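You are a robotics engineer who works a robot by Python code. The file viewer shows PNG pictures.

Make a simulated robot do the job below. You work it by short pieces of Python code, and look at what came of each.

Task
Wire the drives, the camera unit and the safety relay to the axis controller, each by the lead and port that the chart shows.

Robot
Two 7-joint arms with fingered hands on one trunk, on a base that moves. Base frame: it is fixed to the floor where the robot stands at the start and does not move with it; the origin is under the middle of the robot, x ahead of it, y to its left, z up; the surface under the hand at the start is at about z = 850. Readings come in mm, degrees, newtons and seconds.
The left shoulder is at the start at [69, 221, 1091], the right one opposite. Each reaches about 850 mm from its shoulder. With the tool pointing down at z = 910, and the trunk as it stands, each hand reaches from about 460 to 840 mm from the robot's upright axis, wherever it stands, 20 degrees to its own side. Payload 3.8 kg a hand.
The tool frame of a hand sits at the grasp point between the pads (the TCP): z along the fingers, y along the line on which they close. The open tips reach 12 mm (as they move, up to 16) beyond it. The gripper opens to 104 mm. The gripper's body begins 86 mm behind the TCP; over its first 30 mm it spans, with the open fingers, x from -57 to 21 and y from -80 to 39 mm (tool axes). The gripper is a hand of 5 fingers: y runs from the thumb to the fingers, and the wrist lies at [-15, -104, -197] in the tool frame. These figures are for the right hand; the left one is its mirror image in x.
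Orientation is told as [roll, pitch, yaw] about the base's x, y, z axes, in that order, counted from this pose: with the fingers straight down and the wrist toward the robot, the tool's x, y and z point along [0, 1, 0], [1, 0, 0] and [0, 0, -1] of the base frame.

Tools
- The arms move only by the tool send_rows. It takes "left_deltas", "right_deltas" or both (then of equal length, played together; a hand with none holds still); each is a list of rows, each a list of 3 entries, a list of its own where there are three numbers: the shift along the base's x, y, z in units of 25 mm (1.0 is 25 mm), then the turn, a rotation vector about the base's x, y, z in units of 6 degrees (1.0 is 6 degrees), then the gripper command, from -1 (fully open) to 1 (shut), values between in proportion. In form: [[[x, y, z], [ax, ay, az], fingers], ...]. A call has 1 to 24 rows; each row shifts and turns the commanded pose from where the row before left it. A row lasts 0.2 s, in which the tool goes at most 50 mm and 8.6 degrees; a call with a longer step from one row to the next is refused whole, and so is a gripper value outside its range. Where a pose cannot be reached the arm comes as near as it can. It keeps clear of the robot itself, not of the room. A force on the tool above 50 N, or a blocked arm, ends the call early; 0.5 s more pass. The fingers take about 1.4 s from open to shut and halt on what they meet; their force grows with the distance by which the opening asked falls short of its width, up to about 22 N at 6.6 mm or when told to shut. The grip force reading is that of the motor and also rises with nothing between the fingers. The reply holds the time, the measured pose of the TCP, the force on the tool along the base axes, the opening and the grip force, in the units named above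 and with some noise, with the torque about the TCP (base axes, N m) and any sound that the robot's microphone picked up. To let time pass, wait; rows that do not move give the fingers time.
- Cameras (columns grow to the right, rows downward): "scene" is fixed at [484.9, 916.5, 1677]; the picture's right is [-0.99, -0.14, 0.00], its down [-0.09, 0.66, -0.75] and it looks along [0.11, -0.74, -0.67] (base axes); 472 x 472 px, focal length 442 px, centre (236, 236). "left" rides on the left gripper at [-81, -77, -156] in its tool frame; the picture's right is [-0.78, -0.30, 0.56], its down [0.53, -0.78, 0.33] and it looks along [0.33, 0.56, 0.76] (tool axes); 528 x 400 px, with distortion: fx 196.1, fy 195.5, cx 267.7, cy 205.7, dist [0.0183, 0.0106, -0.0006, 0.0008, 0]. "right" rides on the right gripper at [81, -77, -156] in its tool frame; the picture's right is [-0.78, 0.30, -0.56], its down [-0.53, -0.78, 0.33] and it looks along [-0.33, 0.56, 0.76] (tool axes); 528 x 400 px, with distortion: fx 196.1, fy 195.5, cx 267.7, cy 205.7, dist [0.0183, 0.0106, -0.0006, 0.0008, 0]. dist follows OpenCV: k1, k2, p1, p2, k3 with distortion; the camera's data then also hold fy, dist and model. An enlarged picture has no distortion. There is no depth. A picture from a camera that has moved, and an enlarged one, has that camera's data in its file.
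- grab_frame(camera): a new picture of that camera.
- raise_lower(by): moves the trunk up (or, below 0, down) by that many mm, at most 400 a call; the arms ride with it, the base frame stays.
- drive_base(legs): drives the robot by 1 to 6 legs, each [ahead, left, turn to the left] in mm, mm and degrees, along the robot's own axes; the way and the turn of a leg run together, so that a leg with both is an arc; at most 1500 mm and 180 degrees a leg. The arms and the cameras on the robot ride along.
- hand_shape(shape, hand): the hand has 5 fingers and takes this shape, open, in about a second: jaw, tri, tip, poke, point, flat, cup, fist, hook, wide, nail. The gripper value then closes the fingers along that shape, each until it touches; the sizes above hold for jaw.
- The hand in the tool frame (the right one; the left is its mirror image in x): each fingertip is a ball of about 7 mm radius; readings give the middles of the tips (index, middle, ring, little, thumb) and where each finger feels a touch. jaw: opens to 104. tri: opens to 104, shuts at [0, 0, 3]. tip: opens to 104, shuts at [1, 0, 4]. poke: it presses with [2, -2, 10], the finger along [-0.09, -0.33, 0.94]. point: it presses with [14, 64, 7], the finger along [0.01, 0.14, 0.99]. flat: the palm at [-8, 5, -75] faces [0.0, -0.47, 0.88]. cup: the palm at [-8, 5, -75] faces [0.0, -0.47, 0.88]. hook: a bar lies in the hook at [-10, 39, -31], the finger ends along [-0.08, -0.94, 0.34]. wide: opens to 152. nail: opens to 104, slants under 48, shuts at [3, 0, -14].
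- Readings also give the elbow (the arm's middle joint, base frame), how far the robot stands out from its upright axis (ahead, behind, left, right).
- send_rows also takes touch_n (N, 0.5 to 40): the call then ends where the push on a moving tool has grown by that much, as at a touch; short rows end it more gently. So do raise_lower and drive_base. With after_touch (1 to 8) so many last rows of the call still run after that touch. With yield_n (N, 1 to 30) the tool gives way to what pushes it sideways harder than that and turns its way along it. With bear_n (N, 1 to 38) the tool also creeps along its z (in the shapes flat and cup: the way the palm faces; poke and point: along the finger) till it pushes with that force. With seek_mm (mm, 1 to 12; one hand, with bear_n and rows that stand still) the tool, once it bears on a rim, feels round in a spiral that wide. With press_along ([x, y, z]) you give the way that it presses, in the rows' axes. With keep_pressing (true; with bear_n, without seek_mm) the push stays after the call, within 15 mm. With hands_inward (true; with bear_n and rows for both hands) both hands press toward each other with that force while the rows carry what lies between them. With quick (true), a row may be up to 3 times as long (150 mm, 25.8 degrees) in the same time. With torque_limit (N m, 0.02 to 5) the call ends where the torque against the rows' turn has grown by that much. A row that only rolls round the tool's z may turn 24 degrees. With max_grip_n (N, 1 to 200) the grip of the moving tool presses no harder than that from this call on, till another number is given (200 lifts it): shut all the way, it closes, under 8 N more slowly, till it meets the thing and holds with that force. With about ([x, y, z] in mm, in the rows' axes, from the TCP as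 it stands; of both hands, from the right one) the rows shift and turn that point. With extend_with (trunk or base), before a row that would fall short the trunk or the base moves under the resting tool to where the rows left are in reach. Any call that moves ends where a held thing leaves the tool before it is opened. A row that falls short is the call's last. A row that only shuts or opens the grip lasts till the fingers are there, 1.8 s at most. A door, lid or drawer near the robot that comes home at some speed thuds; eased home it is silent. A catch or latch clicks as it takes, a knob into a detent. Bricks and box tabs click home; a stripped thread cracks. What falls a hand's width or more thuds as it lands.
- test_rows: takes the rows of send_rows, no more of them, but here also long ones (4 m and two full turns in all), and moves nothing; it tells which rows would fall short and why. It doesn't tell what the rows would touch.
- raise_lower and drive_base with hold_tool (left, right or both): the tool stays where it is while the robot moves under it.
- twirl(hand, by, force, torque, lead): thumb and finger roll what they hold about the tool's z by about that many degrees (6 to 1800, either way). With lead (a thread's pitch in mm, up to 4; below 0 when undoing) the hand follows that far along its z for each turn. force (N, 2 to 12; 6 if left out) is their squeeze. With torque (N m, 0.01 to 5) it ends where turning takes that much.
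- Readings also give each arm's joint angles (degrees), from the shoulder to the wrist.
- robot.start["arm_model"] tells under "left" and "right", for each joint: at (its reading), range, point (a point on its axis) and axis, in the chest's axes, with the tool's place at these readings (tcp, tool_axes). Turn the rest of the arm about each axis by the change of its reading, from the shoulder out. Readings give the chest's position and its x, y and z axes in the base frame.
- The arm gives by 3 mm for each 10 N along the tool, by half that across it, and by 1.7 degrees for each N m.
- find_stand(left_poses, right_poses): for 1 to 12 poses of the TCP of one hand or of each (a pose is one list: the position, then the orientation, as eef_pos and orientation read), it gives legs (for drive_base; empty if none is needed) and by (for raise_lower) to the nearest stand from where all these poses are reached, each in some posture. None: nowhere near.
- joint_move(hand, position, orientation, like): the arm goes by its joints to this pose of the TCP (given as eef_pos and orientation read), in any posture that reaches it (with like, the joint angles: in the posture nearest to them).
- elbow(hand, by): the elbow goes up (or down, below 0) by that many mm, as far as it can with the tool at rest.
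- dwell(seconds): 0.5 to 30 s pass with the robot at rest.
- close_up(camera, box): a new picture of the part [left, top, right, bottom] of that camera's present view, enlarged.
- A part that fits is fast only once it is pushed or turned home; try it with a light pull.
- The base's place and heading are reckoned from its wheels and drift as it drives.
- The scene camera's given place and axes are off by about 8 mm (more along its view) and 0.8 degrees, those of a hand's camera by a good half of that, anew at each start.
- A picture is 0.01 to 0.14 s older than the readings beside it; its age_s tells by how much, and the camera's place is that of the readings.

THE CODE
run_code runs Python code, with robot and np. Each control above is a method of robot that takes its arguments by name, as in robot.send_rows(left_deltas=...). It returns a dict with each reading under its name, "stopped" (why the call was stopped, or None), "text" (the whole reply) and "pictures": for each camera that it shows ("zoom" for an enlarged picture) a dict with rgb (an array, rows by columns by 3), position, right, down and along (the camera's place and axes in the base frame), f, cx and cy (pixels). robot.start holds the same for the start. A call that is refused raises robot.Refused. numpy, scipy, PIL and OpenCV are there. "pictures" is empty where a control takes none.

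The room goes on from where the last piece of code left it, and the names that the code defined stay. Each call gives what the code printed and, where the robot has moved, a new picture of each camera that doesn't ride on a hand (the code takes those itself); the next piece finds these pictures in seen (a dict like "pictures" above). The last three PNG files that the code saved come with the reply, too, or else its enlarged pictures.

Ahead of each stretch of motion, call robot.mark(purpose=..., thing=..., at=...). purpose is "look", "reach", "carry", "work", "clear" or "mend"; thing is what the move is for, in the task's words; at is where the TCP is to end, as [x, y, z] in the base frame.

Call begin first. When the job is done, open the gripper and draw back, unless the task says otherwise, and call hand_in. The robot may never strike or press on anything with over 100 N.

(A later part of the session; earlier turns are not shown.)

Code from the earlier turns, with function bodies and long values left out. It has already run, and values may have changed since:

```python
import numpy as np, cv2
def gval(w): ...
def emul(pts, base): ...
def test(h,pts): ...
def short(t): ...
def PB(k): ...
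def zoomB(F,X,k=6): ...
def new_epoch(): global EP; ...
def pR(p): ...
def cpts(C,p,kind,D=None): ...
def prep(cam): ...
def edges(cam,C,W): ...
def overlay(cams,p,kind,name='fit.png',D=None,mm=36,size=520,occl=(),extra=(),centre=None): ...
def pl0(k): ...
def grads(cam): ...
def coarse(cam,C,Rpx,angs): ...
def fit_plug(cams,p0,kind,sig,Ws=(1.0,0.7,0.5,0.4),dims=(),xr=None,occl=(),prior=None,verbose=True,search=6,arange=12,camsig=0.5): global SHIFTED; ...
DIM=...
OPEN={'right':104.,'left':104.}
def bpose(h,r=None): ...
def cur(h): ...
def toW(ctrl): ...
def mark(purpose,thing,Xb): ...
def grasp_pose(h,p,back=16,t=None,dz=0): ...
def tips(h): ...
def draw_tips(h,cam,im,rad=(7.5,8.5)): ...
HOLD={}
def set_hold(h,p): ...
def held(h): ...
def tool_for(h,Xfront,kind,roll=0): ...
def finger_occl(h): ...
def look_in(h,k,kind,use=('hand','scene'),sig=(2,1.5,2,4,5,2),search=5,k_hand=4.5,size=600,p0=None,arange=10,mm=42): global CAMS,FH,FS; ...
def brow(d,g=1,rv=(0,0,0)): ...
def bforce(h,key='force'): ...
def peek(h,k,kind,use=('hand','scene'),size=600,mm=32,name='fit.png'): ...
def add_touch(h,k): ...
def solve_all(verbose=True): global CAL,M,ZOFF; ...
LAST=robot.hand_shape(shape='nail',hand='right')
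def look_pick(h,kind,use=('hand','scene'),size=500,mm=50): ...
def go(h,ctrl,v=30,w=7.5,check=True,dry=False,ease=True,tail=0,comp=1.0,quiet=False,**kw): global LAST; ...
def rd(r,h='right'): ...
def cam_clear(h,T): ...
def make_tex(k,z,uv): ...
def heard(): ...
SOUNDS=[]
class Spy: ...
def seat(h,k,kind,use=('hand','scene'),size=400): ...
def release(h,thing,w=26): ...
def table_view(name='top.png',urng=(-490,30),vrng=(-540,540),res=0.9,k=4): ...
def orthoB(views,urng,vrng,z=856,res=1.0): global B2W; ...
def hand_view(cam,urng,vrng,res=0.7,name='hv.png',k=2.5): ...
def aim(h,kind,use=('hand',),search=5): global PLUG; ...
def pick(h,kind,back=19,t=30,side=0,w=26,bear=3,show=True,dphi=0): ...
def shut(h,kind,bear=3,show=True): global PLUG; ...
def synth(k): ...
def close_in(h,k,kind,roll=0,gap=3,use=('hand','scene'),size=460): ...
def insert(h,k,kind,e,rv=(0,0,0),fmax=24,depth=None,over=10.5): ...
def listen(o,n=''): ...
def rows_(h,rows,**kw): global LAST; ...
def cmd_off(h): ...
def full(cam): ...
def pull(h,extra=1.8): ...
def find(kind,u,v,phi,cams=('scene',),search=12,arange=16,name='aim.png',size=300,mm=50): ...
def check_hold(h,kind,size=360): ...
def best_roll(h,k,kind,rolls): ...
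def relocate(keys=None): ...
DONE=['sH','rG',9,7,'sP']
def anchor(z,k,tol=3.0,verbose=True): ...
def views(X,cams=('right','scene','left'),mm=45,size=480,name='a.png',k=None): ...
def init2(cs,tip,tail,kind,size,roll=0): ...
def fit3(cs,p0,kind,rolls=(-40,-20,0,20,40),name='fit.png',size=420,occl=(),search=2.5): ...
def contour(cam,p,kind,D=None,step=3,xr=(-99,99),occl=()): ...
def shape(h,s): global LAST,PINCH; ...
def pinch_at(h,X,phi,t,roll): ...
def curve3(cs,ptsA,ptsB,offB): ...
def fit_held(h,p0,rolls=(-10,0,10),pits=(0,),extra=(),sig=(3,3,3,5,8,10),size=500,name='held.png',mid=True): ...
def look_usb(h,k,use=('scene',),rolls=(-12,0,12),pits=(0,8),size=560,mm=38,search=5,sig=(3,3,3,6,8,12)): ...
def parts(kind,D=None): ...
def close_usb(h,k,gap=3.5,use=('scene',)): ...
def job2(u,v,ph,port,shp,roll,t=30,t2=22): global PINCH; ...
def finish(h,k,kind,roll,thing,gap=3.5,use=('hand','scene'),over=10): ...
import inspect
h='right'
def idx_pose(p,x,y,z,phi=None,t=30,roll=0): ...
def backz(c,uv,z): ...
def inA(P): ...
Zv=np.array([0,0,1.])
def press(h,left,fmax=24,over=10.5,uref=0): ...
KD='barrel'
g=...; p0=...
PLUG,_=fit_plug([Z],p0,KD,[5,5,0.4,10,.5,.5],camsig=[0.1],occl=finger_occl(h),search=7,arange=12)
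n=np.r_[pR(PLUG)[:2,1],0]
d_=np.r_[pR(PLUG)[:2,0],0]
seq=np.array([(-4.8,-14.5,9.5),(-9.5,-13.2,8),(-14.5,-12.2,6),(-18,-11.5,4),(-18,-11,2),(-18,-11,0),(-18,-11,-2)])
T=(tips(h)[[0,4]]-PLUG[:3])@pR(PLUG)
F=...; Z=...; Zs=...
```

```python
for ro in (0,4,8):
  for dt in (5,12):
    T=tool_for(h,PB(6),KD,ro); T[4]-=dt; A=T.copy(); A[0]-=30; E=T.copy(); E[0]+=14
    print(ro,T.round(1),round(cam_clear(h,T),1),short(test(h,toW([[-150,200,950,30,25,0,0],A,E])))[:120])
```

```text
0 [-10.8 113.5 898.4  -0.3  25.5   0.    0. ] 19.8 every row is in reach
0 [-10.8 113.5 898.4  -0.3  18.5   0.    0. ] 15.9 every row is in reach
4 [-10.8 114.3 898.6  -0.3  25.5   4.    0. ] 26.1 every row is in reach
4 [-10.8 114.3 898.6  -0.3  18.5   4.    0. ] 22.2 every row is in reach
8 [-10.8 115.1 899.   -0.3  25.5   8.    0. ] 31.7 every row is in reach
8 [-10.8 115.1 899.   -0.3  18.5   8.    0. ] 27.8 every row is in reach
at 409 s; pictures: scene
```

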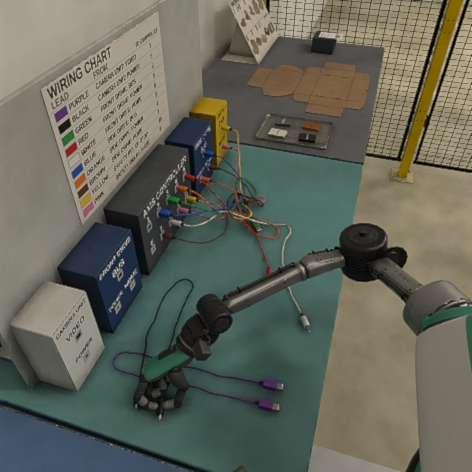

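```python
ROLL=7; TG=6
pre=tool_for(h,PB(TG)-[DIM[KD]['Lp']+19,0,0],KD,ROLL); pre[4]-=4
mark('carry','black lead plug to controller port 6',pre)
c=cur(h)
go(h,[np.r_[c[:3]+[-2,-2,35],c[3:6],0],[-195,420,950,95,30,2,0],[-190,250,975,50,28,4,0],[-150,135,950,12,27,6,0],np.r_[pre[:3]+[-45,2,15],pre[3]+2,pre[4:6],0],pre],tail=1)
p=look_in(h,TG,KD,size=480,search=6,k_hand=5,mm=38,arange=14,sig=(2,2,3,6,8,2))
```

```text
t 413.5 pos [-39.4 114.1 898.2] F [0.3 1.  0.3] w 10.9 grip 10.1 q [98, 50, -85, 66, 50, -79, 120]
   > right_touch: [[3.1, 9.2, -13.7], -, -, -, [2.8, -3.5, -13.5]]
   rows 22 err [-0.72 -0.79 -0.67  0.19  0.1   0.3 ]
  anchor right [ 1.64 -0.22] mm, score 0.81
fit [-24.31 110.61 910.24  -2.22   6.35   7.05] sd [0.11 0.15 0.34 0.27 0.66 1.97] off [-0.03  0.04  0.02 -0.04] inl [(123, 0.8), (48, 0.31)] {}
tip-hole [-15.48   0.26   1.15] yaw,pitch,roll [-2.22  6.35  7.05]
in hand: front [19.05  1.9  -4.31] axis [0.94 0.02 0.34]
at 413 s; pictures: scene, fit.png
```

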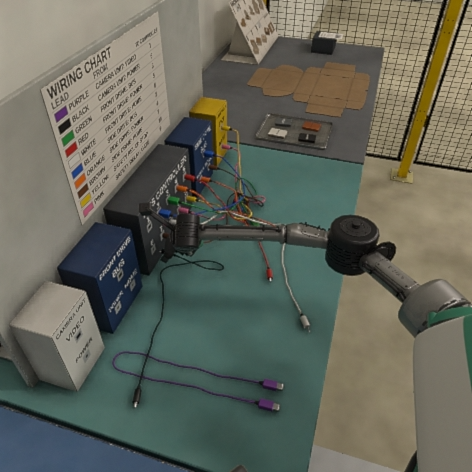

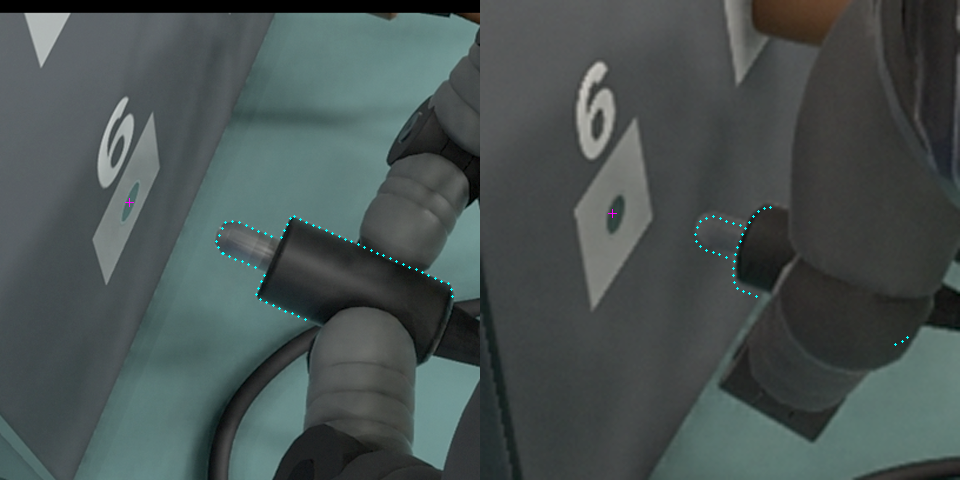

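```python
ok,e=finish(h,TG,KD,ROLL,'black lead plug into controller port 6')
```

```text
camera clear 28.7 every row is in reach
t 414.9 pos [-28.7 113.9 899.5] F [-0.1 -0.  -0.3] w 11.0 grip 9.4 q [99, 42, -85, 54, 53, -80, 110]
   > right_touch: [[3.2, 8.7, -14.1], -, -, -, [2.2, -2.9, -13.0]]
   rows 5 err [ 0.14  1.1  -0.28  0.    0.11 -0.01]
  anchor right [1.21 2.42] mm, score 0.48
fit [-12.5  110.16 910.37  -0.4   -0.27   6.08] sd [0.1  0.15 0.3  0.34 0.79 1.98] off [-0.02  0.05  0.01 -0.05] inl [(113, 0.74), (41, 0.54)] {}
tip-hole [-3.6   0.1   0.25] yaw,pitch,roll [-0.4  -0.27  6.08]
in hand: front [19.05  2.75 -4.99] axis [0.94 0.03 0.35]
t 416.4 pos [-22.9 111.9 899. ] F [-3.  -0.7  0.1] w 11.3 grip 19.6 q [99, 40, -85, 50, 53, -79, 108]
   > right_touch: [[2.5, 9.4, -12.1], -, -, -, [2.9, -4.1, -12.6]]
   in by 2.2
t 417.7 pos [-12.  111.6 898.7] F [-16.2   2.6  -1.5] w 11.0 grip 21.7 q [99, 36, -84, 42, 53, -78, 106]
   > right_touch: [[5.5, 8.2, -10.4], -, -, -, [3.3, -3.7, -11.9]]
   in by 13.2 [4.5, 13.1, -14.2] [-0.4, -8.8, -16.0]
fit [ -1.48 109.98 910.06   1.16  -0.79  -0.01] sd [0.32 0.27 0.28 1.83 2.2  2.  ] off [-0.81  0.09  0.01 -0.  ] inl [(75, 0.05), (20, 0.4)] {}
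   seat [-1.48 -0.02 -0.02  1.16 -0.79 -0.01]
NOT HOME
at 418 s; pictures: scene, near.png, fit.png
```

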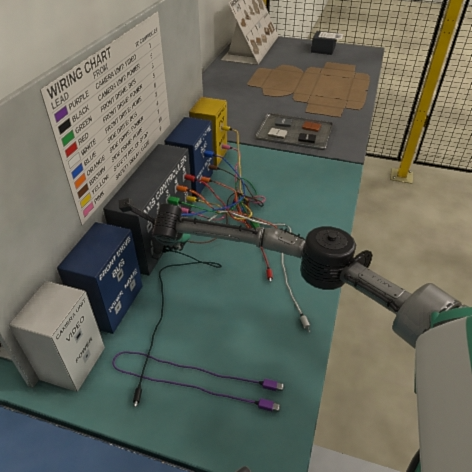

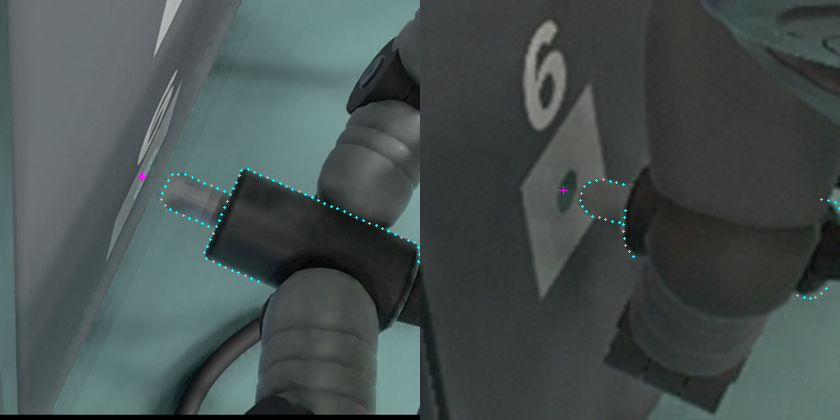

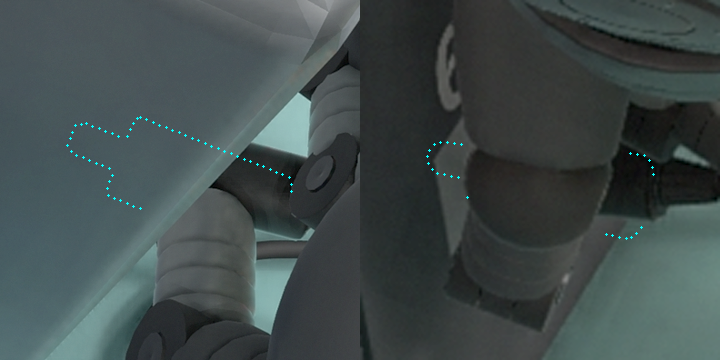

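```python
X=PB(6)-[18,0,0]
cams=[zoomB(full('scene'),X,k=6),zoomB(full('left'),X,k=6),zoomB(full(h),X,k=5)]
pS=np.r_[PB(6),0,0,0]
overlay(cams,pS,KD,size=520,mm=34,name='fit.png',centre=X,extra=[tips(h)[0],tips(h)[4],PB(6)-[28,0,0],PB(6)-[37,0,0]])
print(tips(h)[[0,4]]-PB(6), held(h), cur(h)); print(LAST['text'][:2500])
```

```text
[[-12.44 -13.3    1.74]
 [-18.     8.34   4.48]] [  4.23 107.68 909.56  -0.8   -0.27   6.18] [-11.97 111.57 898.7    0.91  20.3    7.2    0.  ]
time: 417.7
left_eef_pos: [599.8, 897.6, 1230.6]
left_orientation: [0.0, -0.1, -10.3]
left_force: [-0.3, -0.5, -0.8]
left_moment: [-0.01, -0.02, 0.01]
left_gripper_width: 103.6
left_grip_force: 0.0
left_shape: jaw
left_fingertips: [[-5.8, 57.8, 3.0], [10.6, 59.0, 3.8], [28.1, 60.3, -0.2], [42.7, 57.3, -19.0], [0.0, -58.8, 2.3]]
left_joint angles: [126.0, 59.5, -54.8, 106.8, 90.7, -115.0, 45.5]
left_elbow: [436.7, 1137.0, 1179.3]
right_eef_pos: [784.7, 156.1, 898.7]
right_orientation: [20.3, 7.2, -99.0]
right_force: [-15.5, 5.3, -1.5]
right_moment: [-0.05, -0.14, -0.08]
right_gripper_width: 11.0
right_grip_force: 21.7
right_shape: nail
right_fingertips: [[4.5, 13.1, -14.2], [-7.6, -2.4, -59.2], [-25.0, -4.6, -66.0], [-37.1, -5.6, -71.1], [-0.4, -8.8, -16.0]]
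right_touch: [[5.5, 8.2, -10.4], -, -, -, [3.3, -3.7, -11.9]]
right_joint angles: [99.0, 36.0, -84.2, 42.2, 52.9, -77.6, 105.8]
right_elbow: [394.6, 300.9, 1086.5]
right joints allow a turn about the tool's z of: [10.0, -80.0]
trunk travel left (down, up): [-178.0, 278.0]
robot x, y, heading: [142.6, 723.1, -10.3]
stands out: [744.0, 358.0, 537.0, 504.0]
chest position: [170.8, 718.9, 1101.3]
chest axes: [[0.9635, -0.1759, -0.2017], [0.1796, 0.9837, -0.0002], [0.1984, -0.036, 0.9795]]
at 418 s; pictures: fit.png
```

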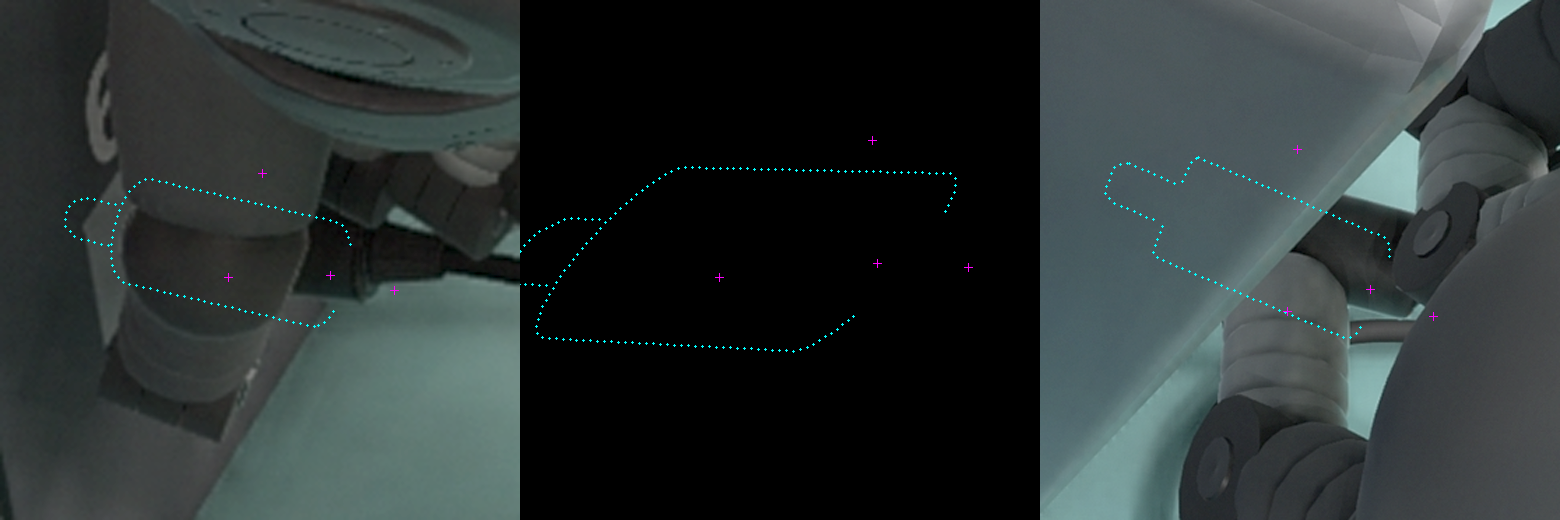

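```python
n0=len(SOUNDS)
rows_(h,[brow([-2.0,1.8,-0.3],1,[0,0,-2]),brow([-0.5,1.7,-0.3],1,[0,0,-1.5]),brow([2.0,0.5,0]),brow([2.0,0.3,0]),brow([1.5,0,0])],touch_n=12)
print(tips(h)[[0,4]]-PB(6),len(SOUNDS)-n0)
cams=[zoomB(full('scene'),X,k=6),zoomB(full(h),X,k=5)]
overlay(cams,pS,KD,size=520,mm=34,name='fit.png',centre=X,extra=[PB(6)-[28,0,0],PB(6)-[37,0,0]])
```

```text
SOUND rows heard: snap
t 419.2 pos [ -6.5 114.6 898. ] F [-11.1  -1.9  -1.5] w 11.4 grip 21.9 q [99, 32, -84, 38, 52, -79, 108]
   > right_touch: [[3.6, 9.8, -12.1], -, -, -, [3.9, -3.9, -13.2]]
   > heard: snap
[[ -8.74 -11.3    0.57]
 [ -8.91  12.04   5.3 ]] 1
at 419 s; pictures: scene, fit.png
```

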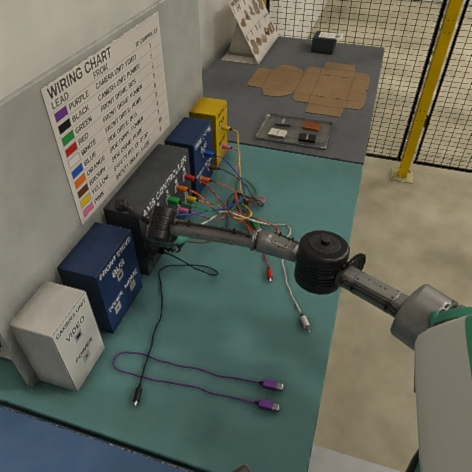

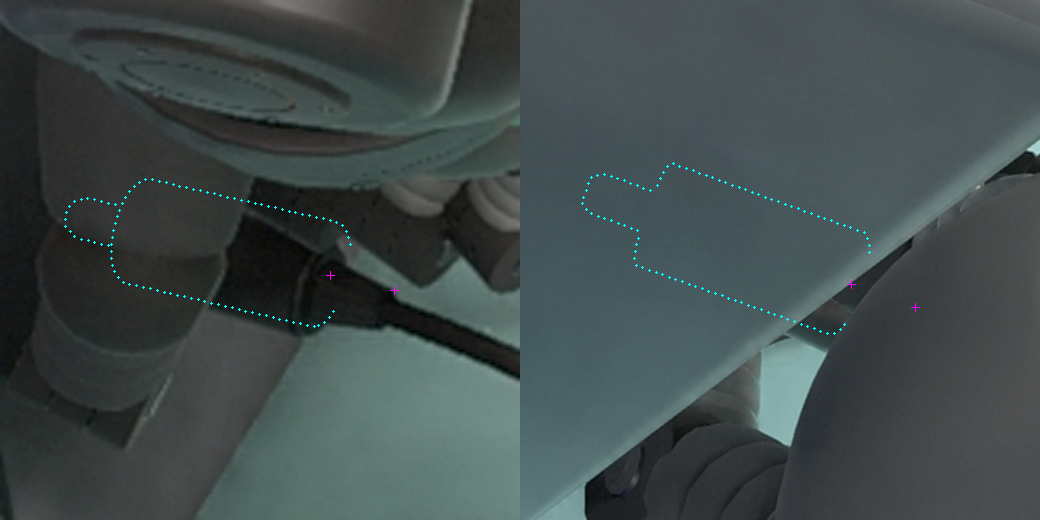

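```python
pull(h); DONE.append(6)
cams=[zoomB(full('scene'),X,k=6),zoomB(full(h),X,k=5)]
overlay(cams,pS,KD,size=420,mm=34,name='fit.png',centre=X,extra=[PB(6)-[28,0,0],PB(6)-[37,0,0]])
K1=find('barrel',-128,452,108,cams=('scene','left'),search=12,arange=16,name='k1.png'); print(K1)
```

```text
t 420.2 pos [ -9.1 114.7 898.2] F [ 2.4 -2.7 -0.7] w 10.9 grip 22.0 q [100, 34, -87, 41, 54, -79, 109]
   > right_touch: [[4.3, 10.0, -12.2], -, -, -, [5.2, -4.2, -12.3]]
   pull: L 7.4 moved -2.6 F [ 2.4 -2.7 -0.7]
fit [-122.93  464.03  857.    104.53    0.91   -0.05] sd [0.26 0.28 0.4  0.21 0.45 0.5 ] off [ 0.    0.05  0.79 -0.12] inl [(136, 0.52), (115, 0.67)] {}
[-122.93  464.03  857.    104.53    0.91   -0.05]
at 420 s; pictures: scene, fit.png, k1.png
```

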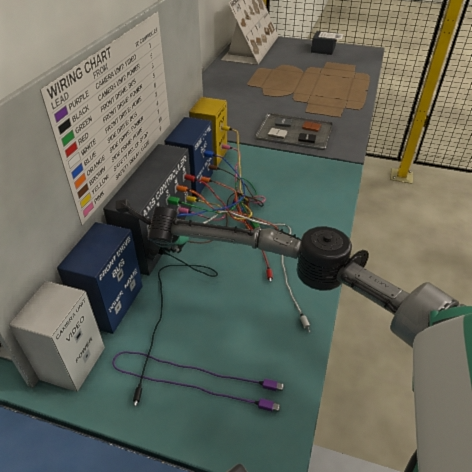

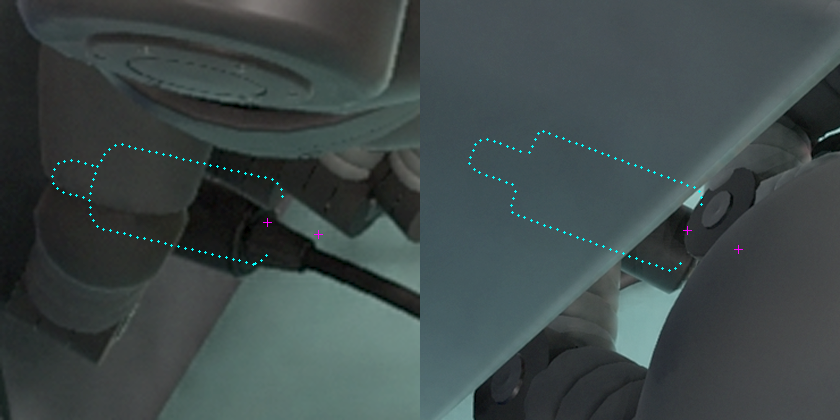

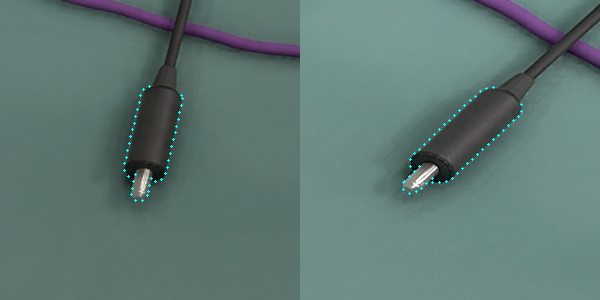

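```python
rows_(h,[brow([-1.8,-1.3,0]),brow([0,0,0])]); F_=bforce(h); print(F_)
if F_[0]>3:
    release(h,'black lead plug',w=22)
    TG='cP'; PLUG=K1.copy(); G=grasp_pose(h,PLUG,19,30); mark('reach','black lead plug',G); c=cur(h)
    go(h,[np.r_[c[:3]+[-14,2,22],c[3:6],22],[-100,150,950,8,25,5,26],[-150,330,955,70,30,1,26],np.r_[G[:2]+[-2,-6],G[2]+70,G[3:6],26],np.r_[G[:2],G[2]+42,G[3:6],26]],tail=1)
    aim(h,KD); print(PLUG)
    overlay([zoomB(full('scene'),X,k=6)],pS,KD,size=420,mm=34,name='fit.png',centre=X)
```

```text
t 420.7 pos [-10.1 115.4 896.5] F [ 6.  -1.1 -1.5] w 10.6 grip 21.9 q [100, 35, -87, 42, 54, -79, 110]
   > right_touch: [[5.1, 9.4, -12.0], -, -, -, [5.5, -4.2, -12.7]]
[ 5.98 -1.09 -1.5 ]
t 421.7 pos [-10.7 116.6 898.8] F [ 0.3 -0.5  0.9] w 19.0 grip 0.0 q [100, 35, -87, 41, 54, -79, 109]
t 425.9 pos [-119.   452.1  886.4] F [-0.6  0.7  0.9] w 24.5 grip 0.1 q [90, 49, -82, 88, 93, -44, 30]
   rows 20 err [-0.01  0.69  0.9  -0.02  0.    0.1 ]
fit [-123.74  463.91  856.81  103.72    0.76   -0.03] sd [0.17 0.14 0.39 0.43 0.46 0.5 ] off [-0.    0.01] inl [(84, 0.65)] {}
[-123.74  463.91  856.81  103.72    0.76   -0.03]
at 426 s; pictures: scene, aim.png, fit.png
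```

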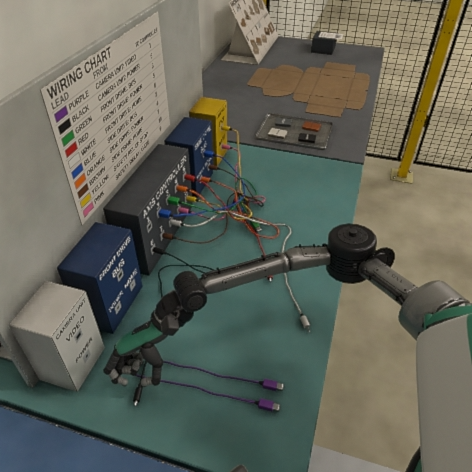

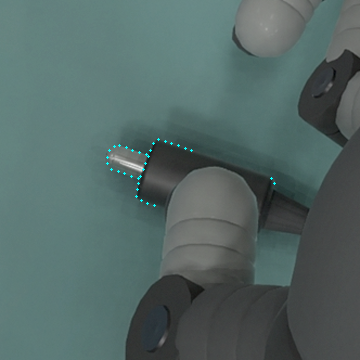

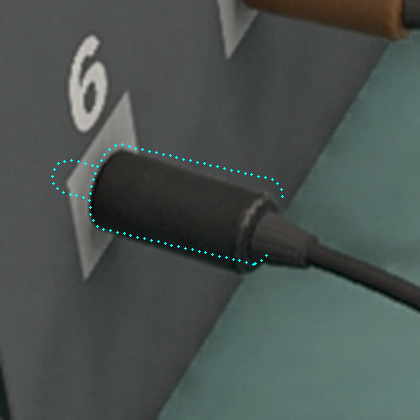

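```python
ok=pick(h,KD,back=19,t=30); print(ok,HOLD[h][0])
for ro in (6,10,14):
  for dt in (3,12):
    T=tool_for(h,PB(TG),KD,ro); T[4]-=dt; A=T.copy(); A[0]-=30; E=T.copy(); E[0]+=14
    print(ro,T.round(1),round(cam_clear(h,T),1),short(test(h,toW([[-120,440,920,50,25,0,0],A,E])))[:120])
```

```text
t 427.0 pos [-120.3  451.3  853.8] F [-0.2 -0.3 -0.2] w 24.5 grip 0.1 q [87, 49, -83, 88, 91, -40, 30]
   rows 4 err [-0.39  0.01  0.49  0.09  0.1   0.1 ]
t 428.5 pos [-120.3  451.7  845.6] F [ 0.4 -1.   1.8] w 24.6 grip 0.0 q [88, 49, -86, 88, 91, -39, 30]
   > right_touch: [-, [-11.9, 1.0, -23.7], -, -, -]
   > stopped in row 5 (right hand): touch as t
   tips in plug frame [-16.7 -20.9   1.2 -18.6  20.1   3.5]
t 430.6 pos [-120.   451.8  845.4] F [-0.3 -0.2  3. ] w 5.8 grip 21.8 q [88, 49, -85, 88, 92, -38, 30]
   > right_mean force: [-0.45, -0.04, 3.52]
   > right_touch: [[4.2, 4.2, -11.0], -, -, -, [4.3, -8.4, -12.5]]
   tips [4.0, 9.0, -13.2] [3.2, -13.9, -15.1]
fit [-125.94  461.69  856.62  106.14   -0.     -0.08] sd [0.19 0.15 0.35 0.4  0.75 0.5 ] off [0.   0.01] inl [(115, 0.72)] {}
   tips in plug frame [-14.7 -11.8   2.2 -15.4  11.1   3.5]
in hand: front [15.19 -3.38 -4.21] axis [ 0.87 -0.04  0.5 ]
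True [15.19 -3.38 -4.21]
6 [-11.2 423.2 888.6  -2.2  26.7   6.    0. ] 19.3 every row is in reach
6 [-11.2 423.2 888.6  -2.2  17.7   6.    0. ] 14.3 right hand would fall short: row 3 (row 3: the arm is stretched; short by 6.0 mm and 0.0 degrees; the last pose is in re
10 [-11.2 424.  888.5  -2.3  26.5  10.    0. ] 23.9 every row is in reach
10 [-11.2 424.  888.5  -2.3  17.5  10.    0. ] 18.9 every row is in reach
14 [-11.2 424.9 888.5  -2.3  26.3  14.    0. ] 27.8 every row is in reach
14 [-11.2 424.9 888.5  -2.3  17.3  14.    0. ] 22.8 every row is in reach
at 431 s; pictures: scene, held.png
```

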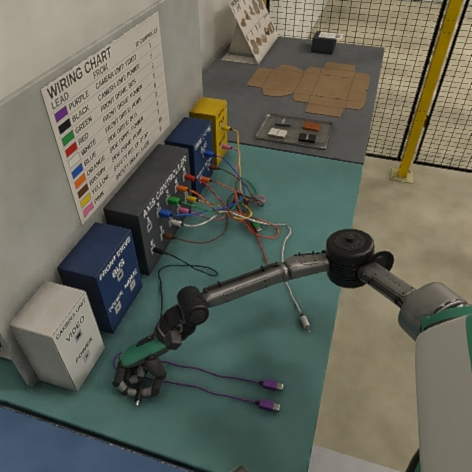

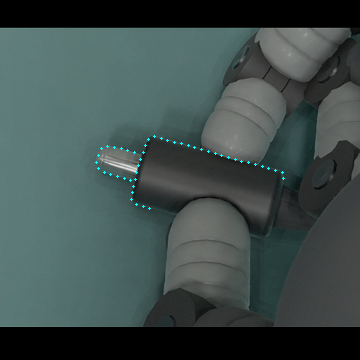

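```python
ROLL=11
pre=tool_for(h,PB(TG)-[DIM[KD]['Lp']+20,0,0],KD,ROLL); pre[4]-=3
mark('carry','black lead plug to camera unit POWER',pre)
c=cur(h)
go(h,[np.r_[c[:3]+[0,0,30],c[3:6],0],[-122,447,910,75,30,3,0],[-105,432,912,25,28,8,0],np.r_[pre[:3]+[-28,1,8],pre[3]+2,pre[4:6],0],pre],tail=1)
p=look_in(h,TG,KD,size=560,search=6,k_hand=5,mm=38,arange=14,sig=(2,2,3,6,8,2))
```

```text
t 434.7 pos [-41.  423.6 888. ] F [-0.7  0.2 -0.7] w 5.0 grip 9.1 q [97, 17, -86, 63, 50, -96, 148]
   > right_touch: [[3.2, 4.1, -11.3], -, -, -, [3.2, -8.7, -12.6]]
   rows 18 err [-0.9  -0.62 -0.5  -0.12  0.03  0.31]
  anchor right [-0.56  0.65] mm, score 0.86
fit [-29.3  425.7  902.16   1.34 -10.16  10.93] sd [0.15 0.16 0.47 0.5  0.91 1.98] off [ 0.01  0.03 -0.01 -0.03] inl [(112, 0.27), (29, 0.48)] {}
tip-hole [-20.54   0.9    0.52] yaw,pitch,roll [  1.34 -10.16  10.93]
in hand: front [16.35 -5.28 -6.81] axis [ 0.8  -0.03  0.6 ]
at 435 s; pictures: scene, fit.png
```

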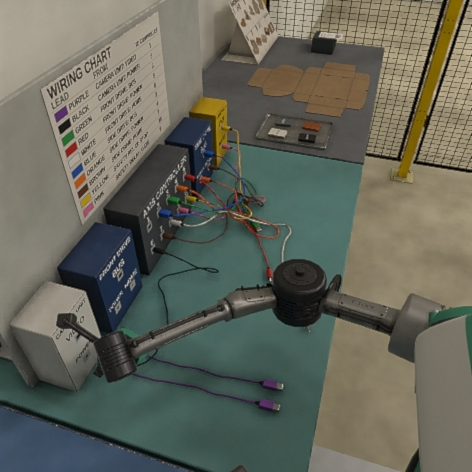

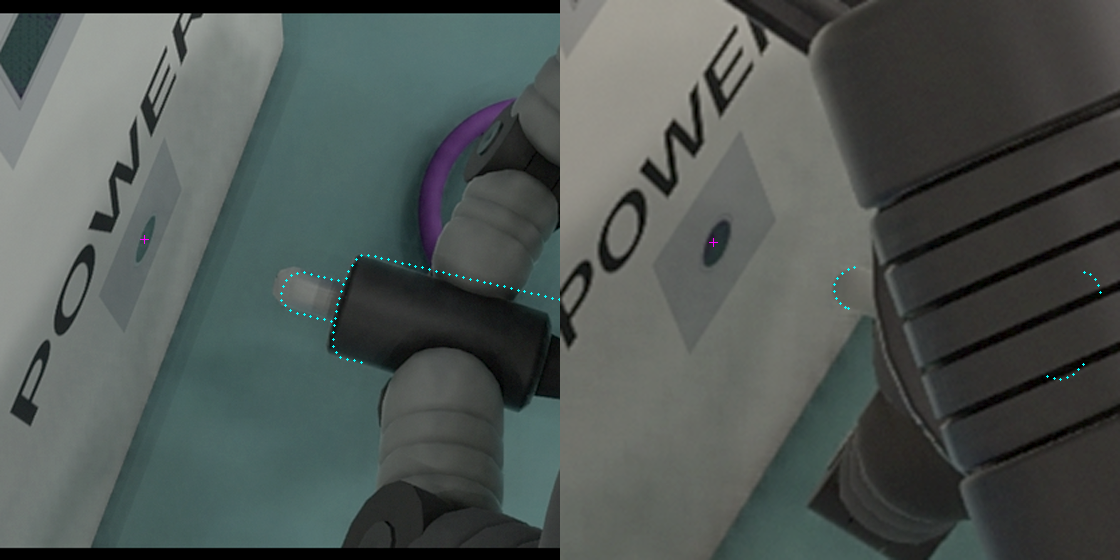

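```python
def look_multi(h,k,kind,use,p0,pits=(0,6,12,18),size=560,mm=38,sig=(3,3,4,6,8,2),search=5,k_hand=5):
    mid=(p0[:3]-[15,0,0]+PB(k))/2; oc=finger_occl(h); cams=[]
    for u in use: cams.append(anchor(zoomB(full(h),mid,k=k_hand),k) if u=='hand' else anchor(zoomB(full(u),mid),k))
    best=None
    for pit in pits:
        q=p0.copy(); q[4]+=pit; q[2]+=17*np.sin(np.radians(pit))
        p,_=fit_plug(cams,q,kind,sig,occl=oc,camsig=[0.1 if c['ok'] else 0.6 for c in cams],search=search,arange=10,verbose=False); s=[]
        for c in SHIFTED: C=contour(c,p,kind,occl=oc); dd,w=edges(c,C,4); s.append(np.mean(w*(np.abs(dd)<1.2)))
        print(pit,p,np.round(s,2))
        if best is None or sum(s)>sum(best[0]): best=(s,p,SHIFTED)
    s,p,cams=best; overlay(cams,p,kind,centre=mid+[3,0,0],mm=mm,size=size,extra=[PB(k)],occl=oc)
    e=p[:3]+pR(p)[:,0]*DIM[kind]['Lp']-PB(k); print('tip-hole',e,'yaw,pitch,roll',p[3:],np.round(s,2),[c['ok'] for c in cams]); set_hold(h,p); print('tips',((tips(h)[[0,4]]-p[:3])@pR(p)).ravel().round(1)); return p,e
p,e=look_multi(h,TG,KD,('hand','left'),np.array([-29,425,899.5,0,0,11.]))
```

```text
anchor right [-0.54  0.61] mm, score 0.87
  anchor left [-2.62  0.68] mm, score 0.61
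0 [-28.09 425.35 899.85  -0.08  -0.15   9.83] [0.5  0.44]
6 [-28.02 425.38 900.18   0.08   0.8    9.68] [0.52 0.45]
12 [-27.99 425.37 900.2    0.17   1.09   9.51] [0.51 0.45]
18 [-28.01 425.38 900.23   0.12   1.02  12.25] [0.52 0.43]
tip-hole [-19.12   0.39   0.22] yaw,pitch,roll [0.08 0.8  9.68] [0.52 0.45] [True, True]
in hand: front [16.65 -4.63 -4.54] axis [ 0.9  -0.04  0.44]
tips [-15.8 -13.    1.8 -16.3   9.9   3.8]
at 435 s; pictures: fit.png
```

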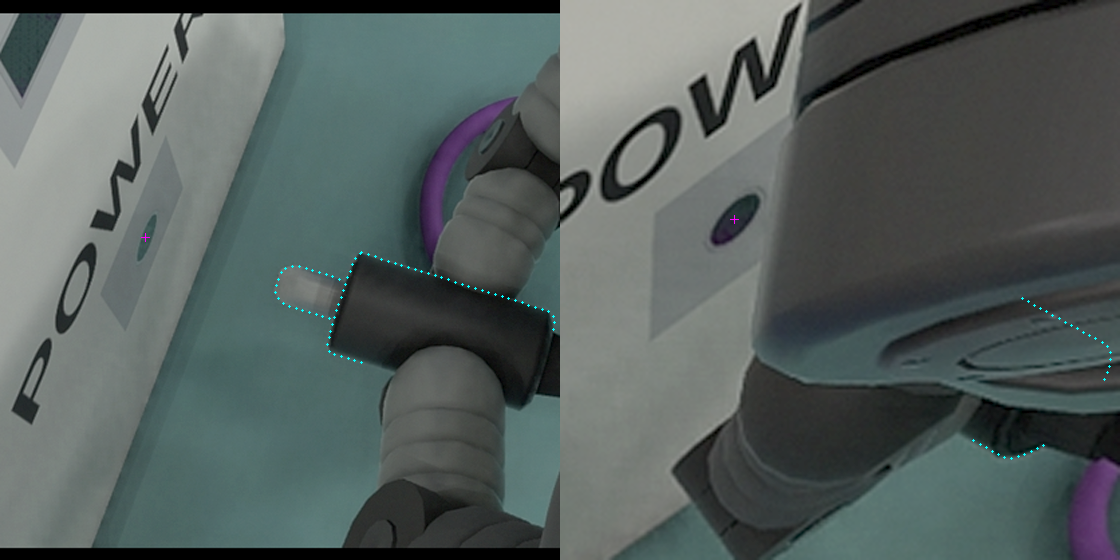

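```python
mid=PB(TG)-[14,0,0]
cH=anchor(zoomB(full(h),mid,k=6),TG); cS=anchor(zoomB(full('scene'),mid,k=6),TG)
overlay([cH,cS],p,KD,centre=mid,mm=20,size=700,extra=[PB(TG),p[:3]+pR(p)[:,0]*6.25])
print(DIM['barrel'])
```

```text
anchor right [-0.58  0.74] mm, score 0.82
{'rb': 6.95, 'Lb': 27.8, 'rp': 2.7, 'Lp': 8.9}
at 435 s; pictures: fit.png
```

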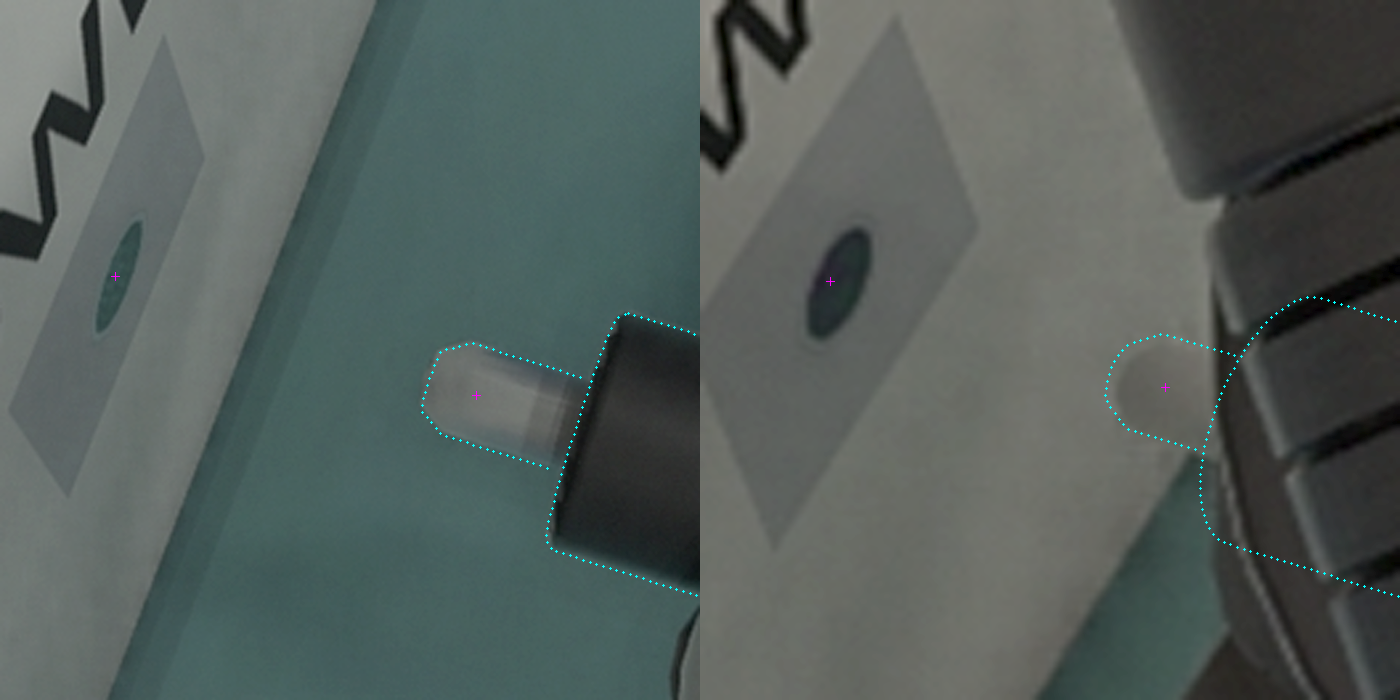

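```python
def near2(h,k,kind,roll,gap=3.5,mm=20):
    T=tool_for(h,PB(k)-[DIM[kind]['Lp']+gap,0,0],kind,roll); E=tool_for(h,PB(k)+[10,0,0],kind,roll)
    print('camera clear',round(cam_clear(h,tool_for(h,PB(k)+[4,0,0],kind,roll)),1),short(test(h,toW([T,E]))))
    go(h,[T],v=6,w=3,tail=1)
    p0=held(h); mid=PB(k)-[10,0,0]; oc=finger_occl(h)
    cH=anchor(zoomB(full(h),mid-[8,0,0],k=6),k); cS=anchor(zoomB(full('scene'),mid,k=6),k)
    p,_=fit_plug([cH],p0,kind,(2,1.5,0.5,2,1,2),occl=oc,camsig=[0.1 if cH['ok'] else 0.6],search=2.5,arange=4)
    overlay([SHIFTED[0],cS],p,kind,centre=mid,mm=mm,size=640,extra=[PB(k)],occl=oc)
    e=p[:3]+pR(p)[:,0]*DIM[kind]['Lp']-PB(k); print('pred',p0[:3]+pR(p0)[:,0]*DIM[kind]['Lp']-PB(k),'tip-hole',e,p[3:]); return p,e
p,e=near2(h,TG,KD,ROLL)
```

```text
camera clear 24.2 every row is in reach
t 435.9 pos [-25.9 423.3 886.8] F [ 0.8  0.7 -0.2] w 4.9 grip 10.2 q [97, 13, -86, 56, 50, -95, 144]
   > right_touch: [[2.5, 4.1, -12.0], -, -, -, [3.5, -9.1, -11.5]]
   rows 5 err [-0.37  0.12 -1.3  -0.17  0.3  -0.2 ]
  anchor right [0.31 0.85] mm, score 0.73
fit [-12.23 424.34 898.43   0.27   0.19   9.53] sd [0.12 0.14 0.39 0.23 0.68 1.98] off [-0.    0.01] inl [(118, 0.68)] {}
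pred [-3.93  0.08 -1.19] tip-hole [-3.33 -0.62 -1.62] [0.27 0.19 9.53]
at 436 s; pictures: scene, fit.png
```

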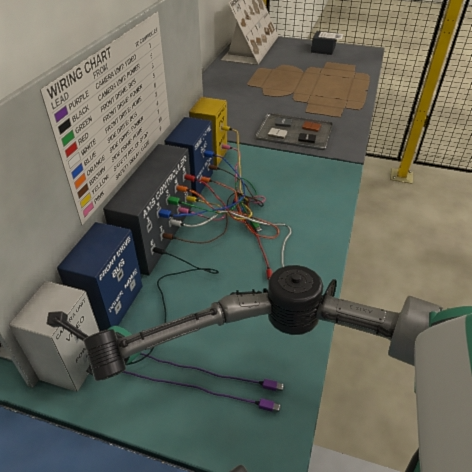

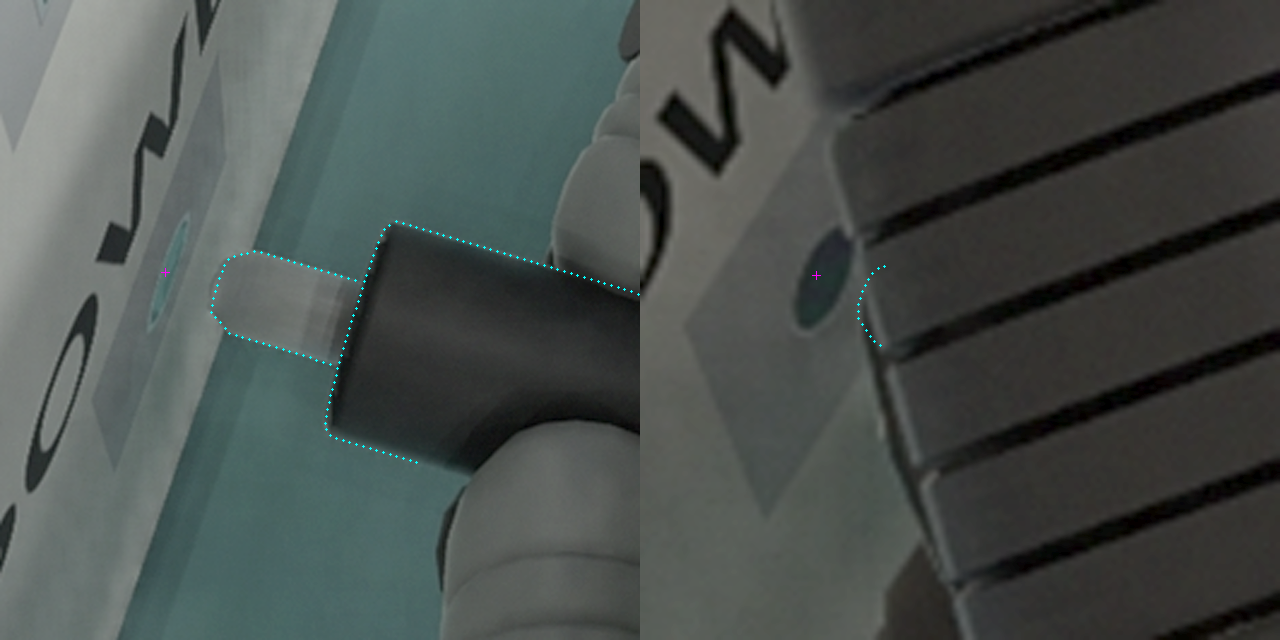

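```python
mark('work','black lead plug into camera unit POWER',tool_for(h,PB(TG),KD,ROLL))
ok=insert(h,TG,KD,e*[1,1,0.85],depth=4.5,over=10)
if ok: pull(h); DONE.append(TG)
seat(h,TG,KD,size=480,use=('hand','left')); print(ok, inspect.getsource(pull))
```

```text
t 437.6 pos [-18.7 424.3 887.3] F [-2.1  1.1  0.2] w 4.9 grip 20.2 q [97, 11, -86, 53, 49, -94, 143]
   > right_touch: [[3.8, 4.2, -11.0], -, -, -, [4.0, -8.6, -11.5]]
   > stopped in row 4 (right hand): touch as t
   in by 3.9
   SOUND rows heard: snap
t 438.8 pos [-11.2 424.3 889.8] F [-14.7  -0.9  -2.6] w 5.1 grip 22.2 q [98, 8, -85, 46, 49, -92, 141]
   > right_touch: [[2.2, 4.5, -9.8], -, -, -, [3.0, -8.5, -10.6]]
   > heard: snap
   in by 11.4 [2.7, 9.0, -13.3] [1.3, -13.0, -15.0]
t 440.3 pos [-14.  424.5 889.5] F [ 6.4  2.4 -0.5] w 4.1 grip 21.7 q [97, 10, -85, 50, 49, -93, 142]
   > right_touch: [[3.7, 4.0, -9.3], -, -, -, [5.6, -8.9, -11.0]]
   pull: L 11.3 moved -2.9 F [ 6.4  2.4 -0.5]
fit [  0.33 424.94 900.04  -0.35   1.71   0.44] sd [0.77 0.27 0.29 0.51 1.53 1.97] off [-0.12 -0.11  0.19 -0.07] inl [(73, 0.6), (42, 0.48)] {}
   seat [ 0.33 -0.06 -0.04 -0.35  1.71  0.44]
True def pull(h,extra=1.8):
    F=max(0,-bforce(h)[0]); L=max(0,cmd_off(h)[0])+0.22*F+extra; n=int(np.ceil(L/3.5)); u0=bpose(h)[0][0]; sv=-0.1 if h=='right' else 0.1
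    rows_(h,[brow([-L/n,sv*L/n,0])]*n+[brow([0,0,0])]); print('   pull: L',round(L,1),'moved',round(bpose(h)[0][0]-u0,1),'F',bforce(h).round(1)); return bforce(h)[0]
at 440 s; pictures: scene, fit.png
```

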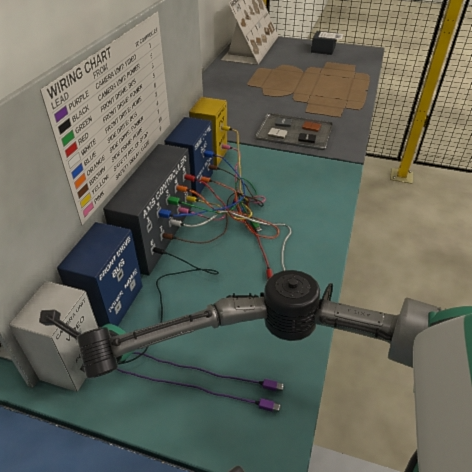

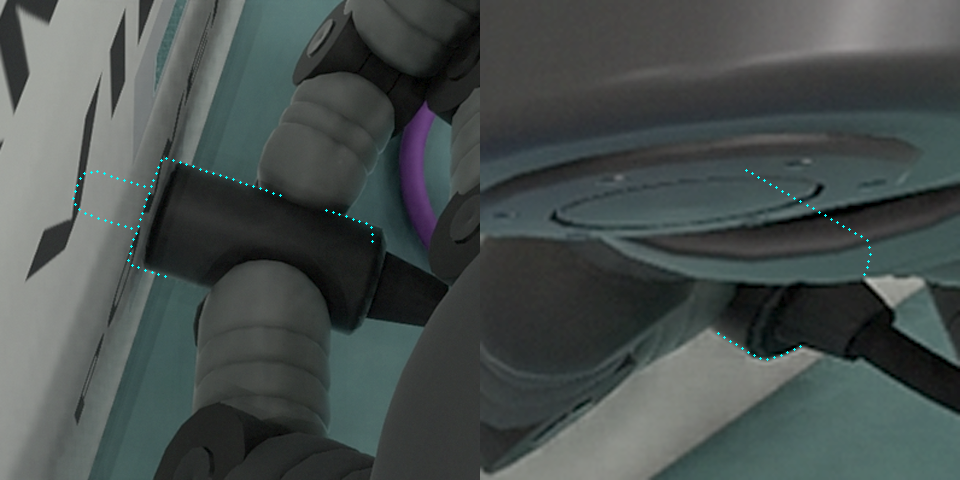

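```python
KD='jack'; WB=find('jack',-403,175,121,cams=('scene',),search=8,arange=10,name=None)
release(h,'black lead plug',w=24)
TG='fH'; PLUG=WB.copy(); G=grasp_pose(h,PLUG,19,30); mark('reach','white lead plug',G); c=cur(h)
go(h,[np.r_[c[:3]+[-14,0,20],c[3:6],24],[-110,400,940,12,27,7,26],[-290,270,955,75,30,2,26],np.r_[G[:2]+[8,2],G[2]+70,G[3]-4,G[4:6],26],np.r_[G[:2],G[2]+42,G[3:6],26]],tail=1)
aim(h,KD); print(PLUG)
overlay([anchor(zoomB(full('scene'),PB('cP')-[15,0,0],k=6),'cP'),zoomB(full('left'),PB('cP')-[15,0,0],k=6)],np.r_[PB('cP'),0,0,0],'barrel',size=420,mm=34,name='fit.png',centre=PB('cP')-[15,0,0])
```

```text
fit [-417.53  181.33  857.31  134.83   -0.03    0.  ] sd [0.24 0.46 0.4  0.83 0.48 0.5 ] off [ 0. -0.] inl [(127, 0.09)] {}
t 441.4 pos [-12.4 422.8 890.7] F [-0.3  0.4 -0.2] w 25.7 grip 0.1 q [97, 10, -85, 49, 49, -93, 141]
t 446.4 pos [-408.5  173.6  885.4] F [ 0.   1.  -0.7] w 26.2 grip 0.0 q [99, 106, -95, 106, 135, -76, -44]
   rows 23 err [-0.8   1.09 -0.41 -0.12 -0.1   0.  ]
fit [-411.8   187.69  857.29  124.98   -0.12   -0.02] sd [0.15 0.19 0.38 0.3  0.47 0.5 ] off [ 0. -0.] inl [(126, 0.37)] {}
[-411.8   187.69  857.29  124.98   -0.12   -0.02]
at 446 s; pictures: scene, aim.png, fit.png
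```

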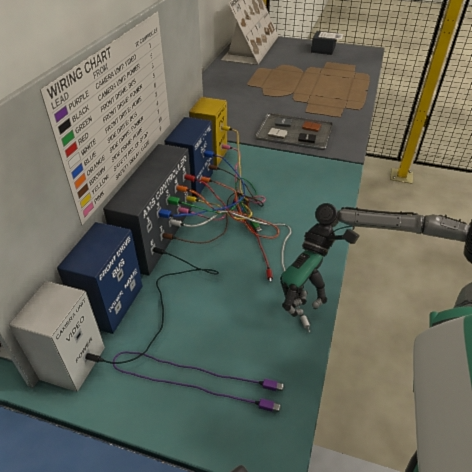

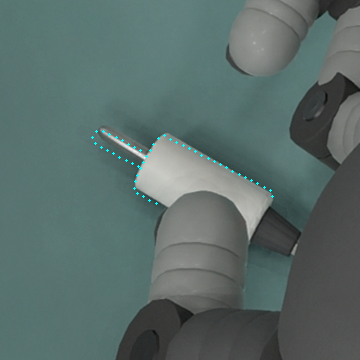

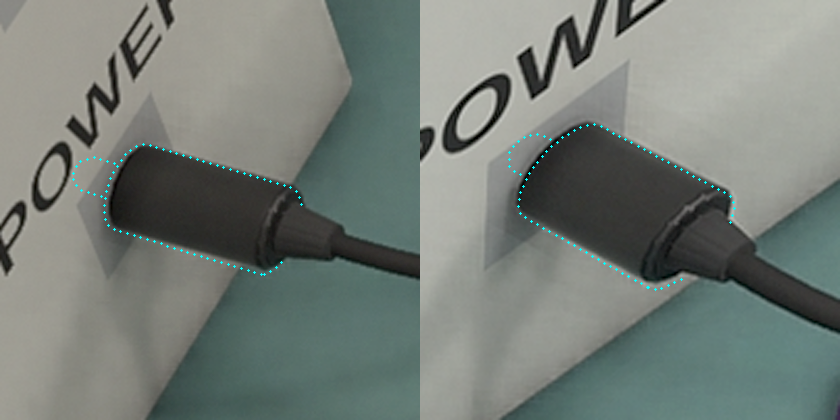

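```python
PLUG=np.array([-410.6,187,857.25,120.5,0,0]); aim(h,KD,use=('hand','scene')); print(PLUG)
```

```text
fit [-410.87  188.28  857.35  121.61    0.32   -0.04] sd [0.13 0.16 0.34 0.13 0.26 0.5 ] off [-0.01 -0.01  0.07 -1.  ] inl [(127, 0.83), (124, 0.88)] {}
[-410.87  188.28  857.35  121.61    0.32   -0.04]
at 446 s; pictures: aim.png
```

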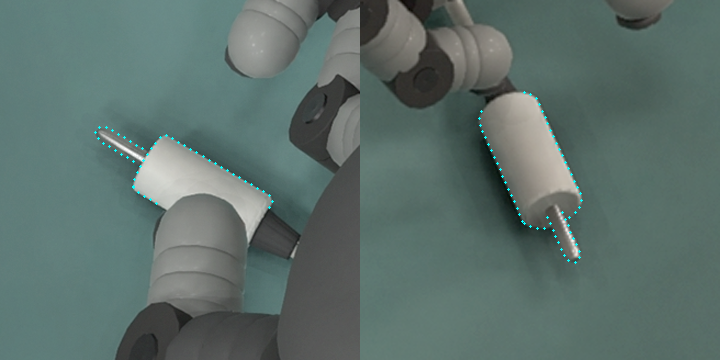

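```python
ok=pick(h,KD,back=19.5,t=30); print(ok,HOLD[h][0])
for ro in (6,10,14):
  for dt in (3,12):
    T=tool_for(h,PB(TG),KD,ro); T[4]-=dt; A=T.copy(); A[0]-=30; E=T.copy(); E[0]+=14
    print(ro,T.round(1),round(cam_clear(h,T),1),short(test(h,toW([[-380,180,920,115,30,0,0],[-260,200,960,60,28,0,0],[-120,225,930,10,25,0,0],A,E])))[:120])
```

```text
t 447.7 pos [-403.2  177.9  853.4] F [-0.2 -0.  -0.9] w 26.2 grip 0.1 q [101, 110, -104, 110, 132, -64, -38]
   rows 4 err [-0.1   0.85 -0.46  0.29  0.2   0.1 ]
t 449.3 pos [-402.   176.1  845.9] F [ 0.1 -0.1  1.3] w 26.3 grip 0.1 q [101, 110, -105, 110, 133, -62, -39]
   > right_touch: [-, [-12.2, 0.5, -24.0], -, -, [-2.1, -23.4, -6.9]]
   > stopped in row 6 (right hand): touch as t
   tips in plug frame [-18.9 -21.9   2.1 -21.4  18.6   2.8]
t 451.6 pos [-403.2  176.9  843.8] F [1.7 0.8 2.7] w 9.6 grip 22.4 q [101, 110, -105, 110, 133, -62, -40]
   > right_mean force: [0.56, 0.4, 2.64]
   > right_touch: [[3.6, 7.2, -13.3], -, -, -, [3.4, -6.8, -15.5]]
   tips [2.4, 11.1, -15.8] [3.4, -11.9, -15.6]
fit [-410.06  186.99  857.45  122.24    0.09   -0.05] sd [0.15 0.17 0.33 0.31 0.59 0.5 ] off [ 0. -0.] inl [(130, 0.79)] {}
   tips in plug frame [-18.  -11.5   1.2 -16.9  11.5   1.6]
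in hand: front [17.34 -0.47 -5.72] axis [ 0.87 -0.01  0.5 ]
True [17.34 -0.47 -5.72]
6 [-12.2 226.  886.5  -0.3  27.    6.    0. ] 17.2 every row is in reach
6 [-12.2 226.  886.5  -0.3  18.    6.    0. ] 12.4 every row is in reach
10 [-12.2 227.  886.6  -0.3  26.9  10.    0. ] 22.1 every row is in reach
10 [-12.2 227.  886.6  -0.3  17.9  10.    0. ] 17.3 every row is in reach
14 [-12.2 227.9 886.8  -0.3  26.9  14.    0. ] 26.3 every row is in reach
14 [-12.2 227.9 886.8  -0.3  17.9  14.    0. ] 21.5 every row is in reach
at 452 s; pictures: scene, held.png
```

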